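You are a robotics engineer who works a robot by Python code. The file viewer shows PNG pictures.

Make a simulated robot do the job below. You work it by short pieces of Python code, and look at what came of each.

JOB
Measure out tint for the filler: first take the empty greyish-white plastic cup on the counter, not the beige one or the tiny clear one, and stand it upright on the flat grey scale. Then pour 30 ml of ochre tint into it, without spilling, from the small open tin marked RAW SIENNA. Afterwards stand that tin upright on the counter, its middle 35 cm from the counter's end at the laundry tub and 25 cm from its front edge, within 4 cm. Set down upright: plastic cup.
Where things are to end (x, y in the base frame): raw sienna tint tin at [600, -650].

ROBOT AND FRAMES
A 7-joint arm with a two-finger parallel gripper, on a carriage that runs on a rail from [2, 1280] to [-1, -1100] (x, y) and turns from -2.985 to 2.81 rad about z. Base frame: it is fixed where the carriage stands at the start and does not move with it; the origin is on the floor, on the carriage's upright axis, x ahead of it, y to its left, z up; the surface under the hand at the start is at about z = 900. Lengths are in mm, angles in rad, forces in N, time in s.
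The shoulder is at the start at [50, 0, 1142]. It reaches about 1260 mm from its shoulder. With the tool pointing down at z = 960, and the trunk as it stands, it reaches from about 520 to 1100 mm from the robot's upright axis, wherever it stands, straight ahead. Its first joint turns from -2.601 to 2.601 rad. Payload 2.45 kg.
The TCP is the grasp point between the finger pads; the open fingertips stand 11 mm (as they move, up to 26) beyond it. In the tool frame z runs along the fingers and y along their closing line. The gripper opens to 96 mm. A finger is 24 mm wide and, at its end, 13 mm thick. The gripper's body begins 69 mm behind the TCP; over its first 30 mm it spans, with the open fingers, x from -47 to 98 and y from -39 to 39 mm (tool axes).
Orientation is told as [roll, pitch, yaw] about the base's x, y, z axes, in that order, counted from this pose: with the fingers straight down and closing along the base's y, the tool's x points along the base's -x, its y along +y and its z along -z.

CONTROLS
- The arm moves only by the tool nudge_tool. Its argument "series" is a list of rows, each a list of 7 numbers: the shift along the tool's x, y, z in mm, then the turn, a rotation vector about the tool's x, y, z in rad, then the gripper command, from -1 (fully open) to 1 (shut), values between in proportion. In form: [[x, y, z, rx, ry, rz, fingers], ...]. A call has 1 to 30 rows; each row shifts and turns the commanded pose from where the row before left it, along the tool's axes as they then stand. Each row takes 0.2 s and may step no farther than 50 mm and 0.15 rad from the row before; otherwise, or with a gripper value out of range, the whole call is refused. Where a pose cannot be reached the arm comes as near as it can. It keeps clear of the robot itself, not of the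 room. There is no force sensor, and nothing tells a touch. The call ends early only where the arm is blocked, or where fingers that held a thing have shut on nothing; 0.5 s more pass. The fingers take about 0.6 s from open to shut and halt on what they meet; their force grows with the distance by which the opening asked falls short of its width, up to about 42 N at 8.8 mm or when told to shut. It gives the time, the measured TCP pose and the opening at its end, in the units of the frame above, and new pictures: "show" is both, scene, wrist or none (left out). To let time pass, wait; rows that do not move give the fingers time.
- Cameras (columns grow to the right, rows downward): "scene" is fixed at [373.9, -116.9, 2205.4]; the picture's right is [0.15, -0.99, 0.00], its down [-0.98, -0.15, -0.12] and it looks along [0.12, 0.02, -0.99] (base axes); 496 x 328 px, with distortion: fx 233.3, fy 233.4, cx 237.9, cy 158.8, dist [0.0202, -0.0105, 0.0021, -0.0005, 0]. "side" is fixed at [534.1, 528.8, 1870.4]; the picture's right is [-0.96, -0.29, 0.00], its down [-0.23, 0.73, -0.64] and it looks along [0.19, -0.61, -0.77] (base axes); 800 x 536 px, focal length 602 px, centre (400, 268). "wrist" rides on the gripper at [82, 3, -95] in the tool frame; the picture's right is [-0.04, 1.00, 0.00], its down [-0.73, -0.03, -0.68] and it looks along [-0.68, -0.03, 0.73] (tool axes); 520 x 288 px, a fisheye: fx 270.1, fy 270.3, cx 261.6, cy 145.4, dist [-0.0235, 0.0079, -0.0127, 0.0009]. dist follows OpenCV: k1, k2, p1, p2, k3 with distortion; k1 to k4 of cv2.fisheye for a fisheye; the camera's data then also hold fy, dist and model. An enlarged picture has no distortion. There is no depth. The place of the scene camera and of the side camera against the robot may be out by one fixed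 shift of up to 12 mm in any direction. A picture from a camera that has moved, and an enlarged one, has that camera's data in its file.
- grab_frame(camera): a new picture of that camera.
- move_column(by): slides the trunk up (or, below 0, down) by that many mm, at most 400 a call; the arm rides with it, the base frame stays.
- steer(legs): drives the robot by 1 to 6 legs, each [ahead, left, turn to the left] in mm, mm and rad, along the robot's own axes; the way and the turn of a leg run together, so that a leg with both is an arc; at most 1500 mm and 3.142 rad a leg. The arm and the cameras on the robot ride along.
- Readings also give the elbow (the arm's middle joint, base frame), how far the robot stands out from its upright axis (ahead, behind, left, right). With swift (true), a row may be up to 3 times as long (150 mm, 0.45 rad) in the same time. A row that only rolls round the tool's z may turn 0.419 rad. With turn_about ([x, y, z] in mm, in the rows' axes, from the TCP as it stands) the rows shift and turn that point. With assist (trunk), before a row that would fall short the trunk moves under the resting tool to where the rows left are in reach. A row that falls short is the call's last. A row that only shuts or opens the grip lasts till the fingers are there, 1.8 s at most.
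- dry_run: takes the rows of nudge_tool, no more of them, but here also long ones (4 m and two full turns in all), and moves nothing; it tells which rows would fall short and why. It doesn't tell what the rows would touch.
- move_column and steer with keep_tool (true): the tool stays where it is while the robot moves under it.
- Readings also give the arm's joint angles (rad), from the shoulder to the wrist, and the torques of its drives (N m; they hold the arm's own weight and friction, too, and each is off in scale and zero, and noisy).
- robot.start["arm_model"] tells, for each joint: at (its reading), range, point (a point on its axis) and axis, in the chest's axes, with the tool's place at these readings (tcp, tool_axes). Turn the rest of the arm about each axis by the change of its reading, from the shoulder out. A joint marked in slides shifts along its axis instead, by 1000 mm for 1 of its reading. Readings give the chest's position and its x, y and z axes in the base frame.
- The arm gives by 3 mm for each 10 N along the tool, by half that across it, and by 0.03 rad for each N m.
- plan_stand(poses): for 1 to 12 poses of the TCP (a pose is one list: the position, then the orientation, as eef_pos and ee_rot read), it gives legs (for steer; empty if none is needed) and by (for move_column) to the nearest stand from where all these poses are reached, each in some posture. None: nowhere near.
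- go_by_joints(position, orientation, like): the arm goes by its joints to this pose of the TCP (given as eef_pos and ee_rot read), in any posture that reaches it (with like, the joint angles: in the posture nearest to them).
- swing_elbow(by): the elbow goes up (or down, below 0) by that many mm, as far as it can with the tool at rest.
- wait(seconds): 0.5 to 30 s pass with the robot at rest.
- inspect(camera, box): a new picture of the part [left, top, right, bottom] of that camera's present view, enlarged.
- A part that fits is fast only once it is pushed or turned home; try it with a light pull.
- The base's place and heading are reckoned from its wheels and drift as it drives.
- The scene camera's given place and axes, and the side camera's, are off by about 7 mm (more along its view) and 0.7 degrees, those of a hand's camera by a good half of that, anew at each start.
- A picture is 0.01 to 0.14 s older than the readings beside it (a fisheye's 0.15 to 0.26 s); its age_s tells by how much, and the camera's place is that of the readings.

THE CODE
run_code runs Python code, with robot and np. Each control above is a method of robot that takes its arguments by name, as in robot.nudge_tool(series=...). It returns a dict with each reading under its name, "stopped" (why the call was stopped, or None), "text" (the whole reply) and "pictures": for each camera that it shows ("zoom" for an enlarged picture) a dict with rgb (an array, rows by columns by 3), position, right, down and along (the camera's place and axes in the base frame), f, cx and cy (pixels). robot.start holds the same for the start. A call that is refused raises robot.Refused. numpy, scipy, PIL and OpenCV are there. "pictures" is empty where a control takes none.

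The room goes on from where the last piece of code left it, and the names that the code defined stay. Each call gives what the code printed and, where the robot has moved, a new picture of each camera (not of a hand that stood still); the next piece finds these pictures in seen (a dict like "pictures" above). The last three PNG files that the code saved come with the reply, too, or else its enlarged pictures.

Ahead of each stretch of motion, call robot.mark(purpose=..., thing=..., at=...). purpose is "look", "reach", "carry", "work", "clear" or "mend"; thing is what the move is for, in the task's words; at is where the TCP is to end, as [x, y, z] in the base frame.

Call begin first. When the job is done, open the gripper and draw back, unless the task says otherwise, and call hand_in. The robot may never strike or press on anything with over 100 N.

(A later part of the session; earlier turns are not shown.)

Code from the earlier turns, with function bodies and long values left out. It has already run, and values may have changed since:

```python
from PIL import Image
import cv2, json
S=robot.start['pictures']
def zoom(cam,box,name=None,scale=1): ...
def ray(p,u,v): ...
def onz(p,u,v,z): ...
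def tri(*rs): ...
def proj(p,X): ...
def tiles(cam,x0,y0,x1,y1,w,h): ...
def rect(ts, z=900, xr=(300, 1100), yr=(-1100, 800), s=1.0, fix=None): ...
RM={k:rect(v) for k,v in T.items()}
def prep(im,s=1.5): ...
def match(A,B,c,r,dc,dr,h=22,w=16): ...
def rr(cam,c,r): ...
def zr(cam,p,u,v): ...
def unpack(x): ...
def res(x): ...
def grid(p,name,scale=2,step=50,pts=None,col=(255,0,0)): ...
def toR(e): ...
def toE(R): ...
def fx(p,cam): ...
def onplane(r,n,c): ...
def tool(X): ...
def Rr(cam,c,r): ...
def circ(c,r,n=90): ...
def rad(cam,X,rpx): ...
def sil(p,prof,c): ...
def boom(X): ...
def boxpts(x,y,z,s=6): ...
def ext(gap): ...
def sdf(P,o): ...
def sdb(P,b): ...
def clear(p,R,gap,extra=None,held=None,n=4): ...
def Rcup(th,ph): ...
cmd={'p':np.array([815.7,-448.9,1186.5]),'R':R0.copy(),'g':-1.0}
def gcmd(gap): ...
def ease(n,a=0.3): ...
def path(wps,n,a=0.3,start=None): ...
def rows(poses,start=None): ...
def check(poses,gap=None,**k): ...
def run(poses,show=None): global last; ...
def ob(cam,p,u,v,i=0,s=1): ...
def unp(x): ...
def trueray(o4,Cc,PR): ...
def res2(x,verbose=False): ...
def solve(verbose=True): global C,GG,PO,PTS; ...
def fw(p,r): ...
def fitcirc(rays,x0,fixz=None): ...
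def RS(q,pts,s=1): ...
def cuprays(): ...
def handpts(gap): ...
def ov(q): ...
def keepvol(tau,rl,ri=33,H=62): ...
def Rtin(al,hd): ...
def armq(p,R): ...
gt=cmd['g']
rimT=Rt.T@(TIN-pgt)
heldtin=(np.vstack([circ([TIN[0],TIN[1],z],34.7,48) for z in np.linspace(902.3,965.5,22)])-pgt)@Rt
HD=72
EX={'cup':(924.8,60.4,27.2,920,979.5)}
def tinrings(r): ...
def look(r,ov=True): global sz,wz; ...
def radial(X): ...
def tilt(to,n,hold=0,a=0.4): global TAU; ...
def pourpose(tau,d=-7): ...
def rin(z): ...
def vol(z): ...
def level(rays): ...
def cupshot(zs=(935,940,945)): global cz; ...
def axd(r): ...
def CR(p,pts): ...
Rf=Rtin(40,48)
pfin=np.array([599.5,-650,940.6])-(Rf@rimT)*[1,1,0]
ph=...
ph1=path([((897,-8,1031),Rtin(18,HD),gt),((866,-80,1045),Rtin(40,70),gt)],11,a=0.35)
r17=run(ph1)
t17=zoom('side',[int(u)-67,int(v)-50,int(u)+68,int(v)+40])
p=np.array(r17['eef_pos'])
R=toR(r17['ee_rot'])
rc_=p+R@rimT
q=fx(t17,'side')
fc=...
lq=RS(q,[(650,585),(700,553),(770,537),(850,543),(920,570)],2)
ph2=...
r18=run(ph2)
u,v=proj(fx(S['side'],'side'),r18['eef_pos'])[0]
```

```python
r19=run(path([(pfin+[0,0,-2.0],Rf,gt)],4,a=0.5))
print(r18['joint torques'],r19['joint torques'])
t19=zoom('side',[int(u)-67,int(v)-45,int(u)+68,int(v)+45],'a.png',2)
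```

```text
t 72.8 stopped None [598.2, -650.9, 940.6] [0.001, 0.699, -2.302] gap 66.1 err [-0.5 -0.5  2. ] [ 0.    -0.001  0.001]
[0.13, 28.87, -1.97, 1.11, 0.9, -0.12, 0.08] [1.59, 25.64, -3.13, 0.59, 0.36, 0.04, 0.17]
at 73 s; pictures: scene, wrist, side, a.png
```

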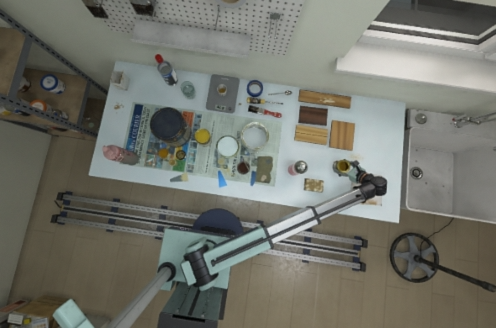

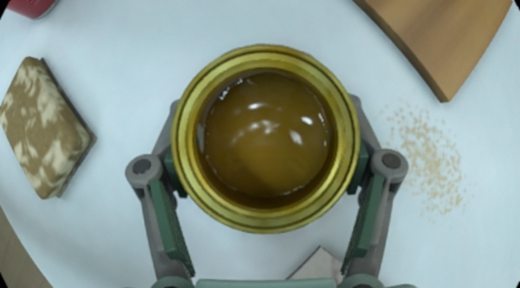

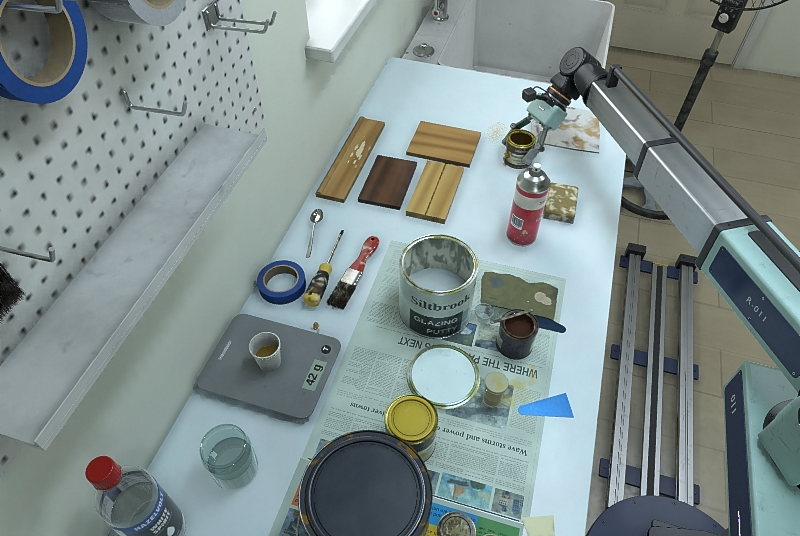

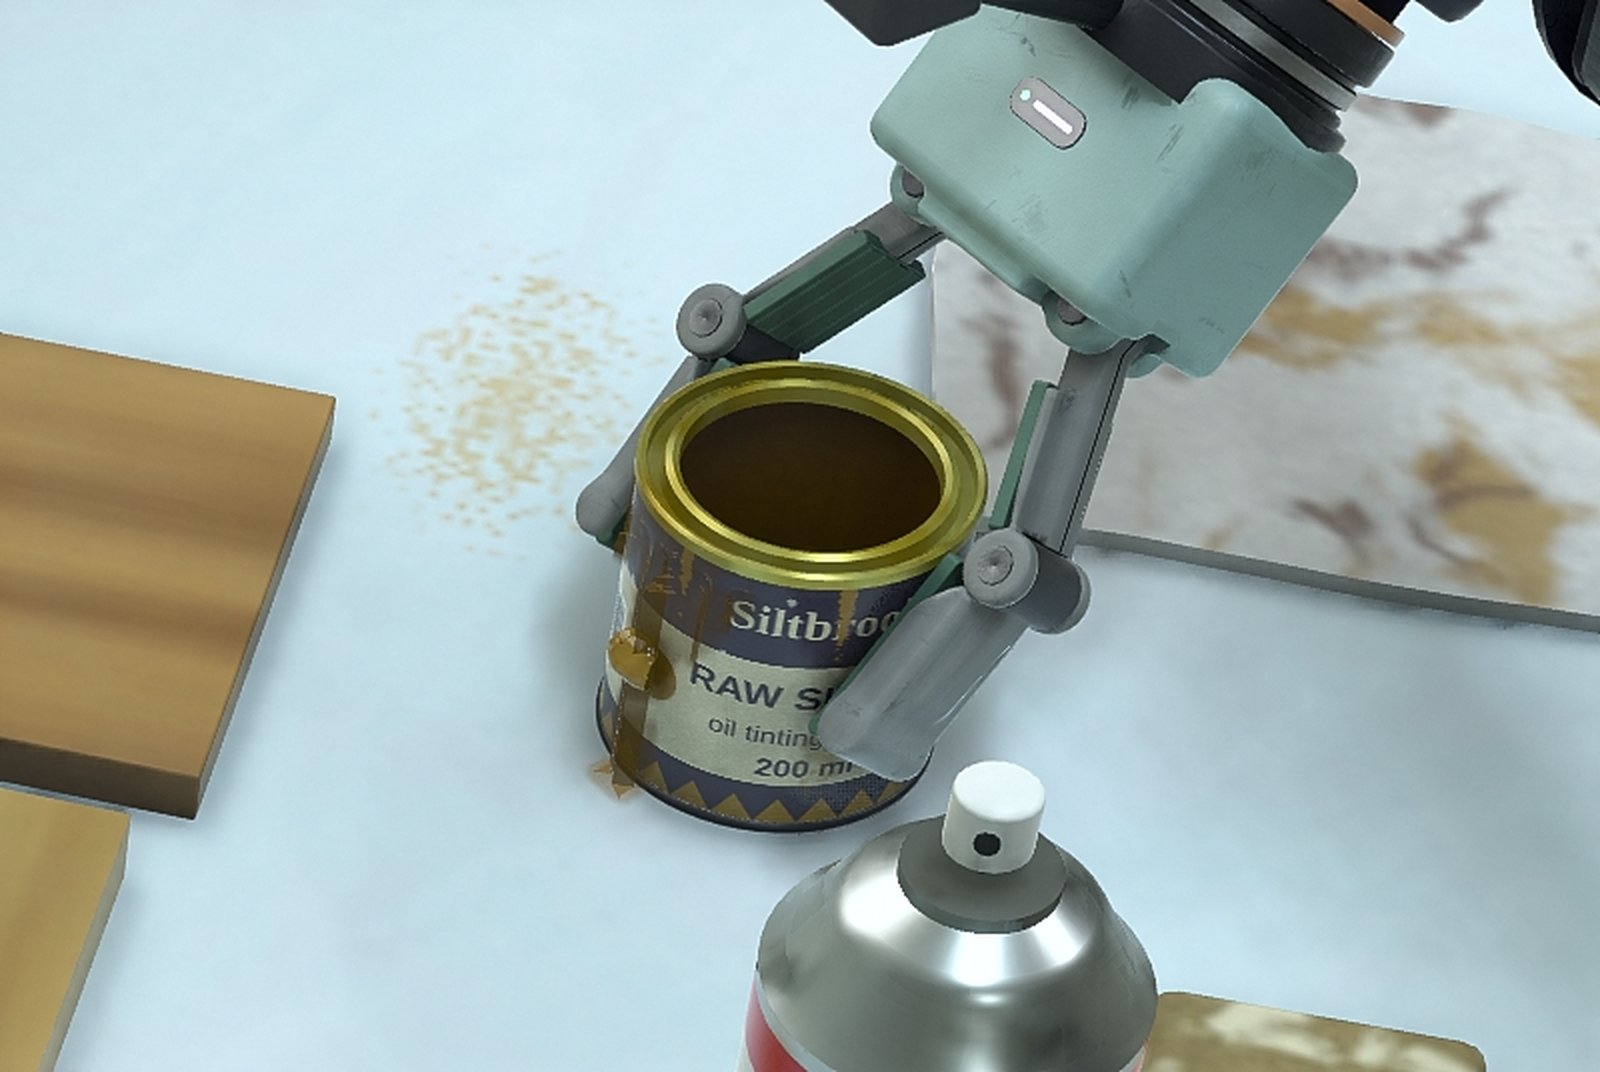

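```python
hf=np.array([np.cos(np.radians(48)),np.sin(np.radians(48)),0]); pend=pfin-60*hf+[0,0,140]
robot.mark(purpose='clear',thing='raw sienna tint tin',at=[float(x) for x in pend.round()])
o=[(cmd['p'],Rf,-1.0)]
pk=o+path([(pend,Rf,-1.0)],7,a=0.4,start=o[0])
check(pk,extra={'tin':(599,-650,35,902,966)})
r20=run(pk)
f1=zoom('scene',[300,135,410,230],'a.png',2)
f2=zoom('side',[205,285,375,400],'b.png',2)
T2=tiles('scene',80,50,420,230,99,66)
RM2=rect(T2); Image.fromarray(np.vstack([RM['scene'],RM2])).save('c.png')
```

```text
rows 8 max step 36.7 0.0
[((13.0, 0), ('finger-', 'tin')), ((13.0, 1), ('finger+', 'tin')), ((21.0, 0), ('finger+', 'counter')), ((21.0, 0), ('finger-', 'counter')), ((31.9, 0), ('body', 'tin')), ((55.3, 0), ('neck', 'tin')), ((66.7, 0), ('body', 'counter')), ((68.8, 0), ('cam', 'tin'))]
t 75.3 stopped None [558.9, -696.0, 1081.6] [0.002, 0.697, -2.3] gap 96.1 err [ 0.4 -1.   1. ] [-0.002 -0.     0.003]
at 75 s; pictures: scene, wrist, side, a.png, b.png, c.png
```

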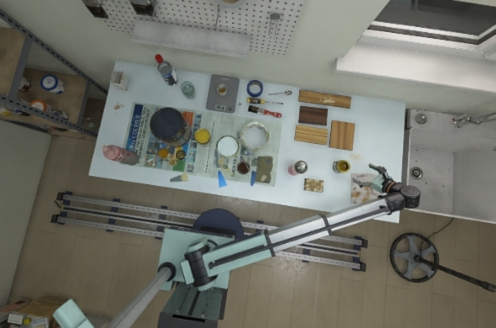

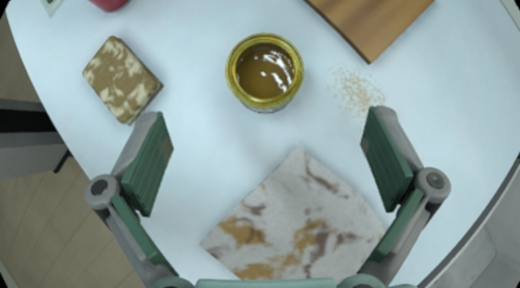

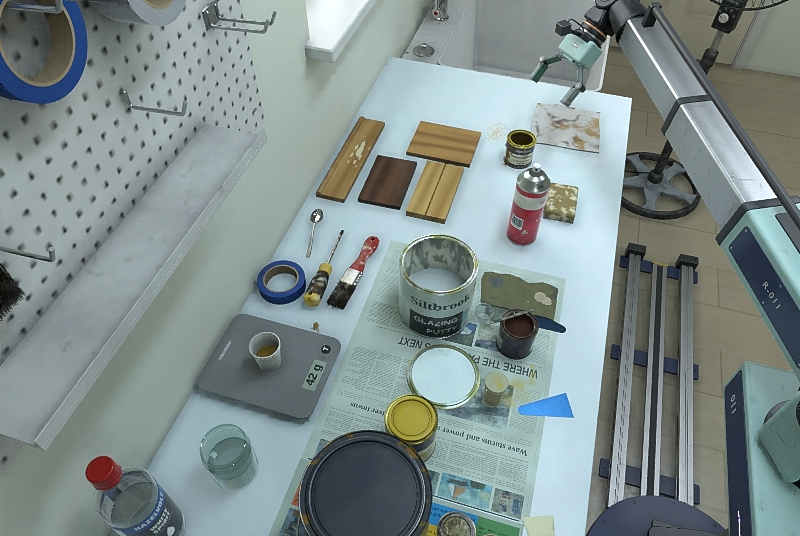

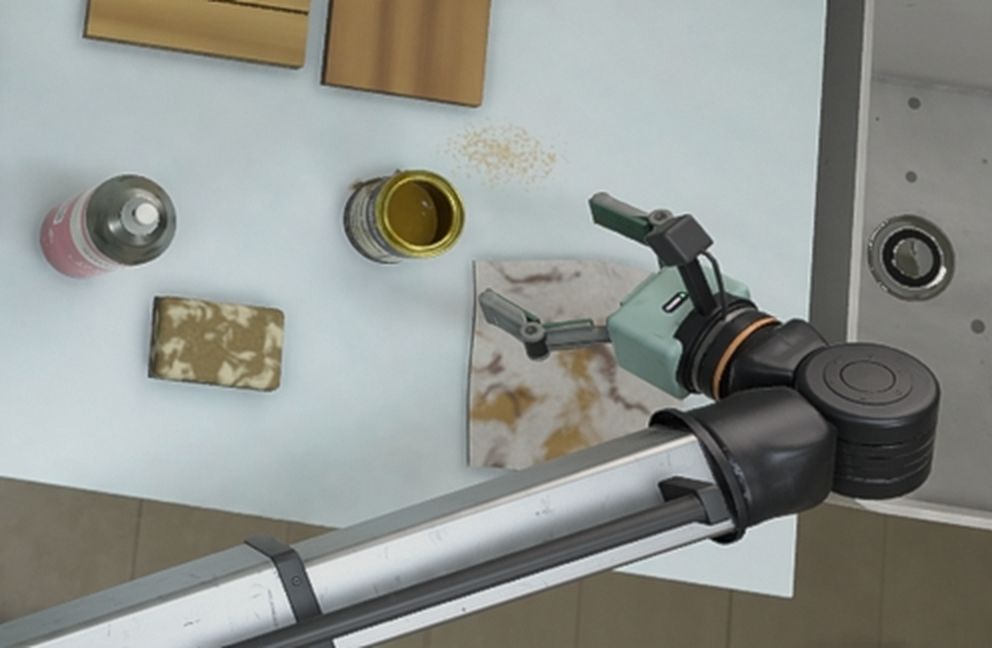

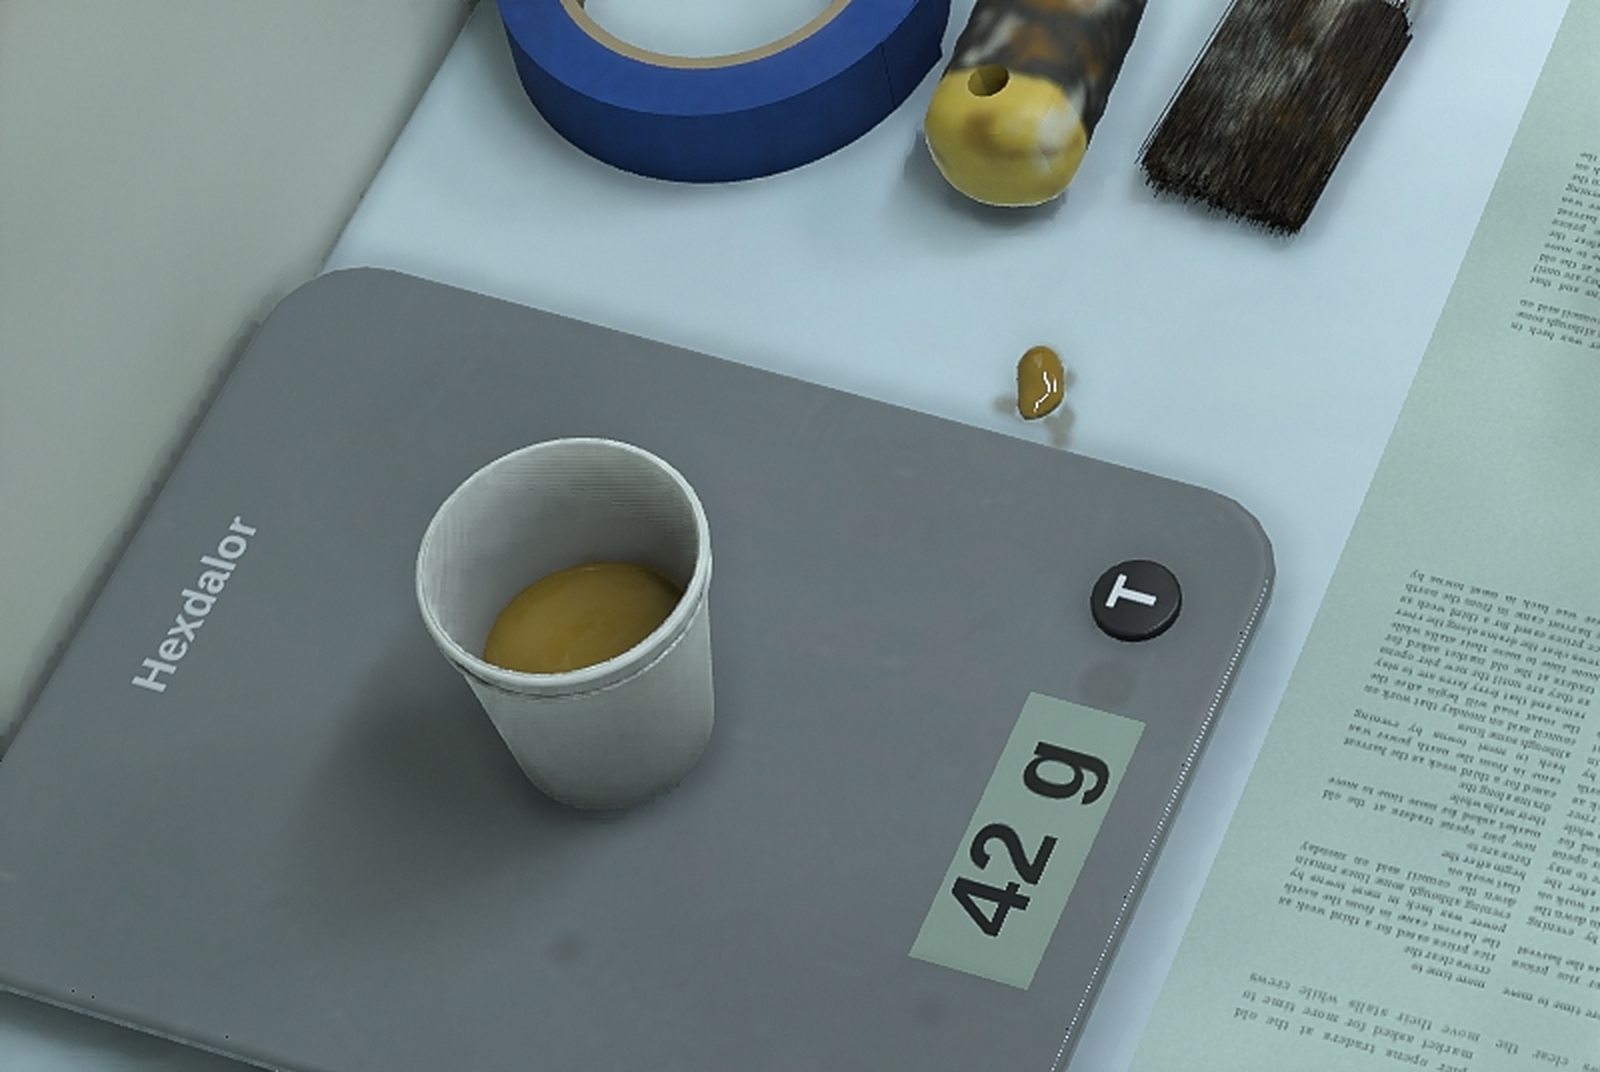

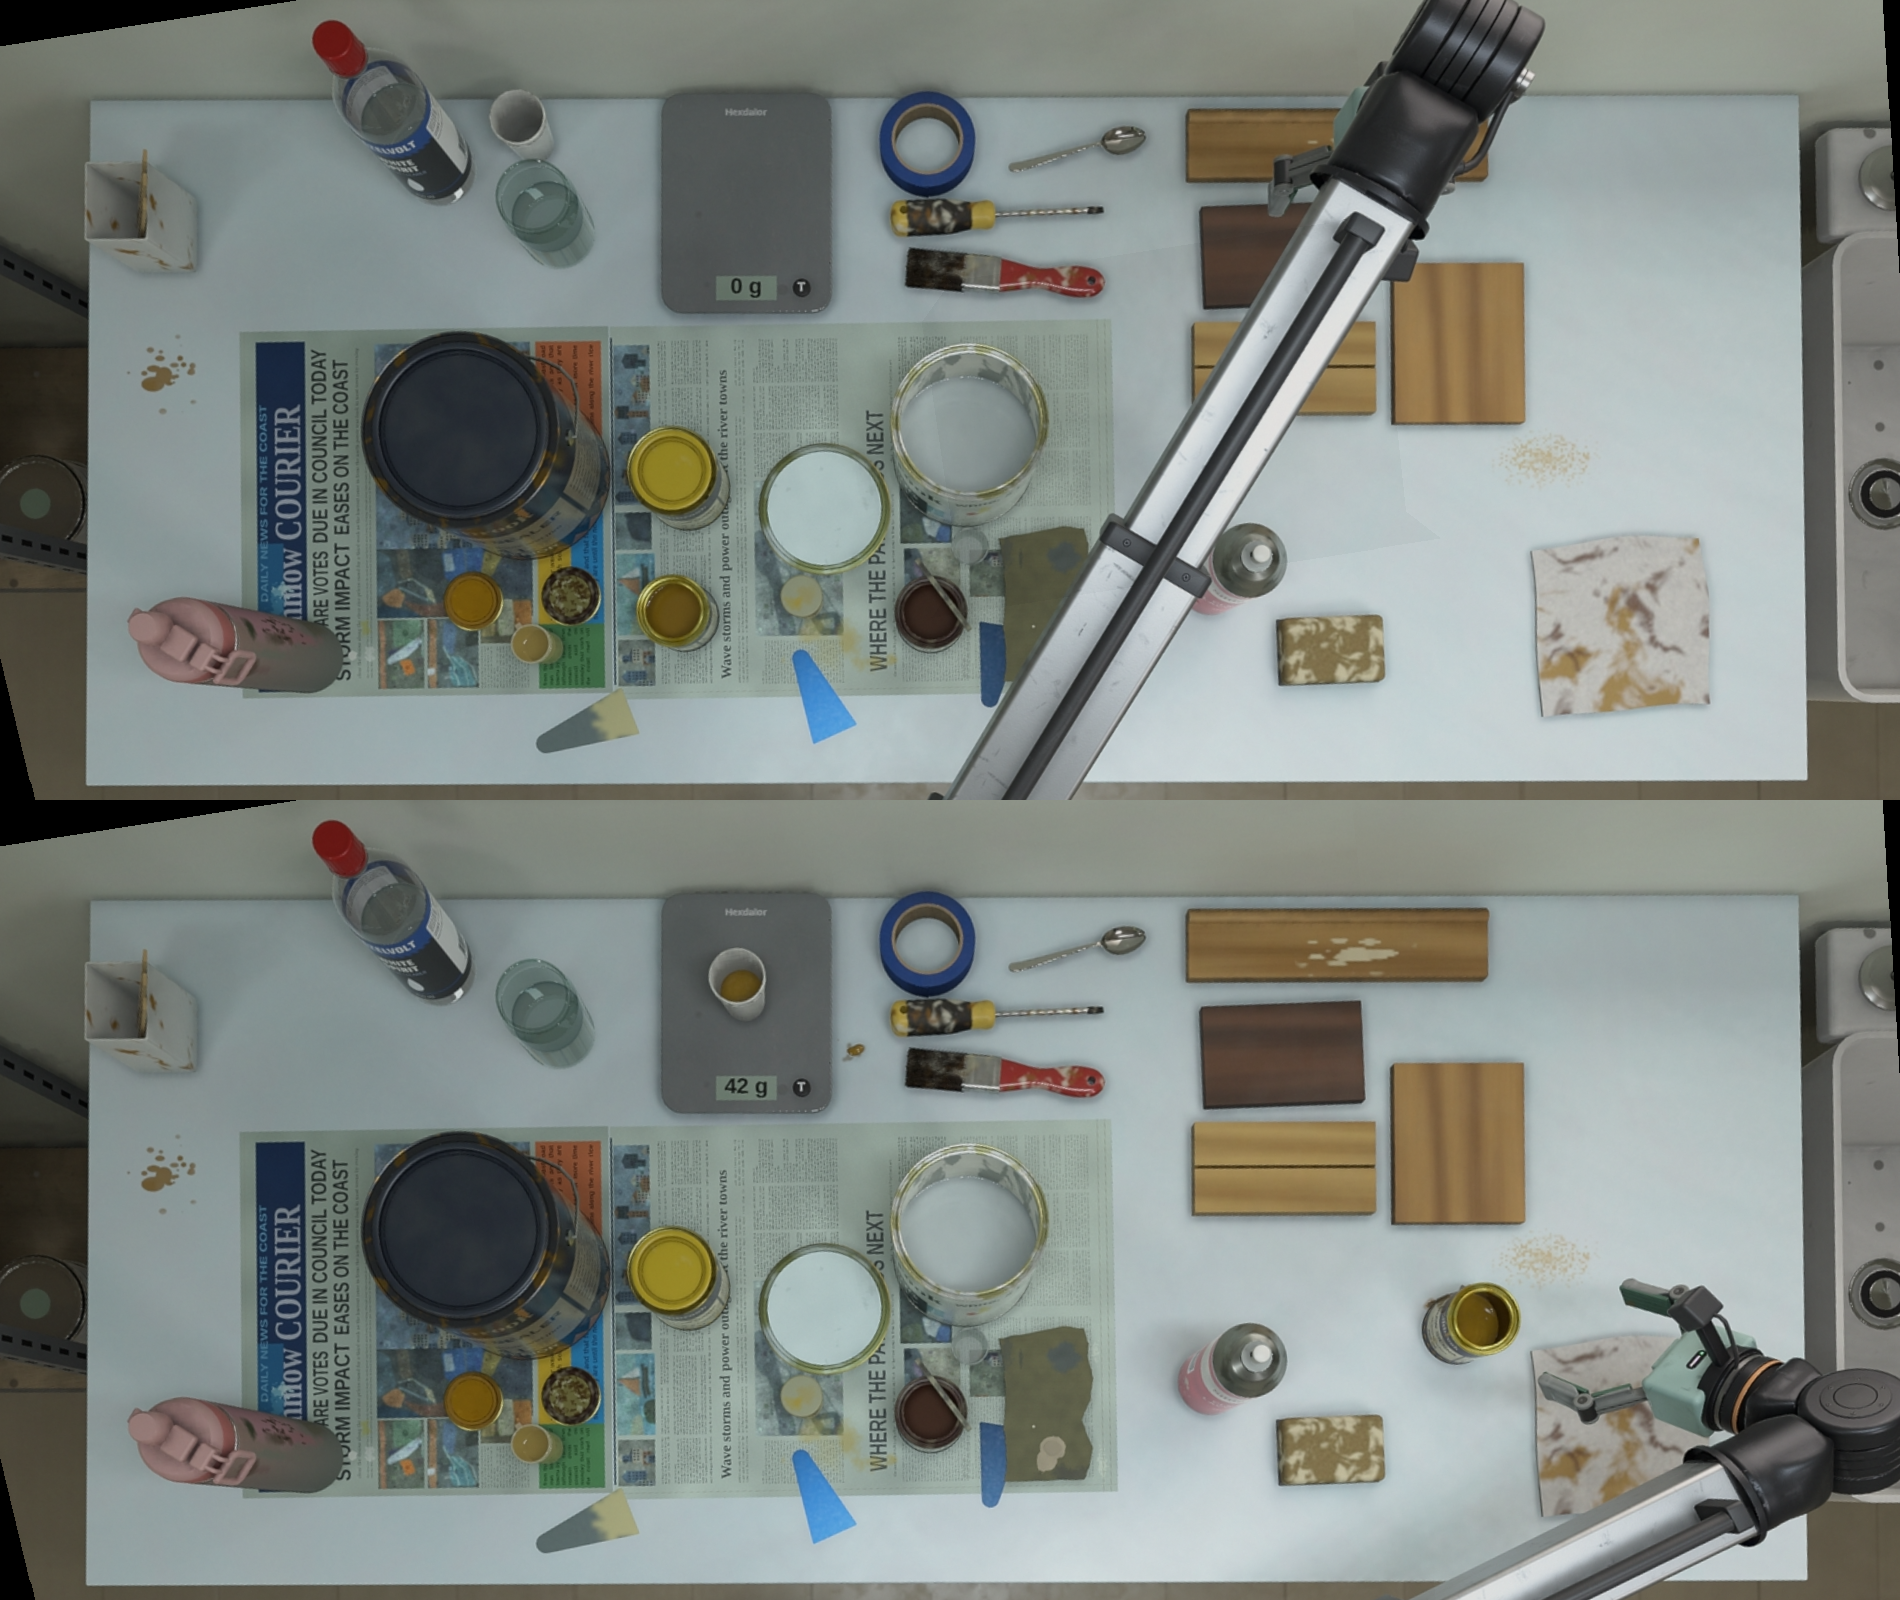

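```python
X=onz(fx(f1,'scene'),420/2,213/2,965.3); print('tin',X.round(1),'from front',round(X[0]-GG['xf']),'from end',round(X[1]-GG['ye']))
print('level',level(RS(fx(f2,'side'),[(485,652),(503,610),(550,575),(610,562),(660,570),(682,588)],2)))
q=fx(f2,'side'); print('drop',np.linalg.norm(onz(q,1017/2,385/2,903)-onz(q,1065/2,385/2,903)).round(),np.linalg.norm(onz(q,1042/2,346/2,903)-onz(q,1036/2,419/2,903)).round())
```

```text
tin [ 599.1 -650.4  965.3] from front 252 from end 349
level (array([944.3, 945.3, 945. , 944.9, 946.2, 945.5]), 29.5)
drop 10.0 18.0
at 75 s; pictures: none, as the robot has not moved
```

Request:
hand_in()

```text
Handed in.
```

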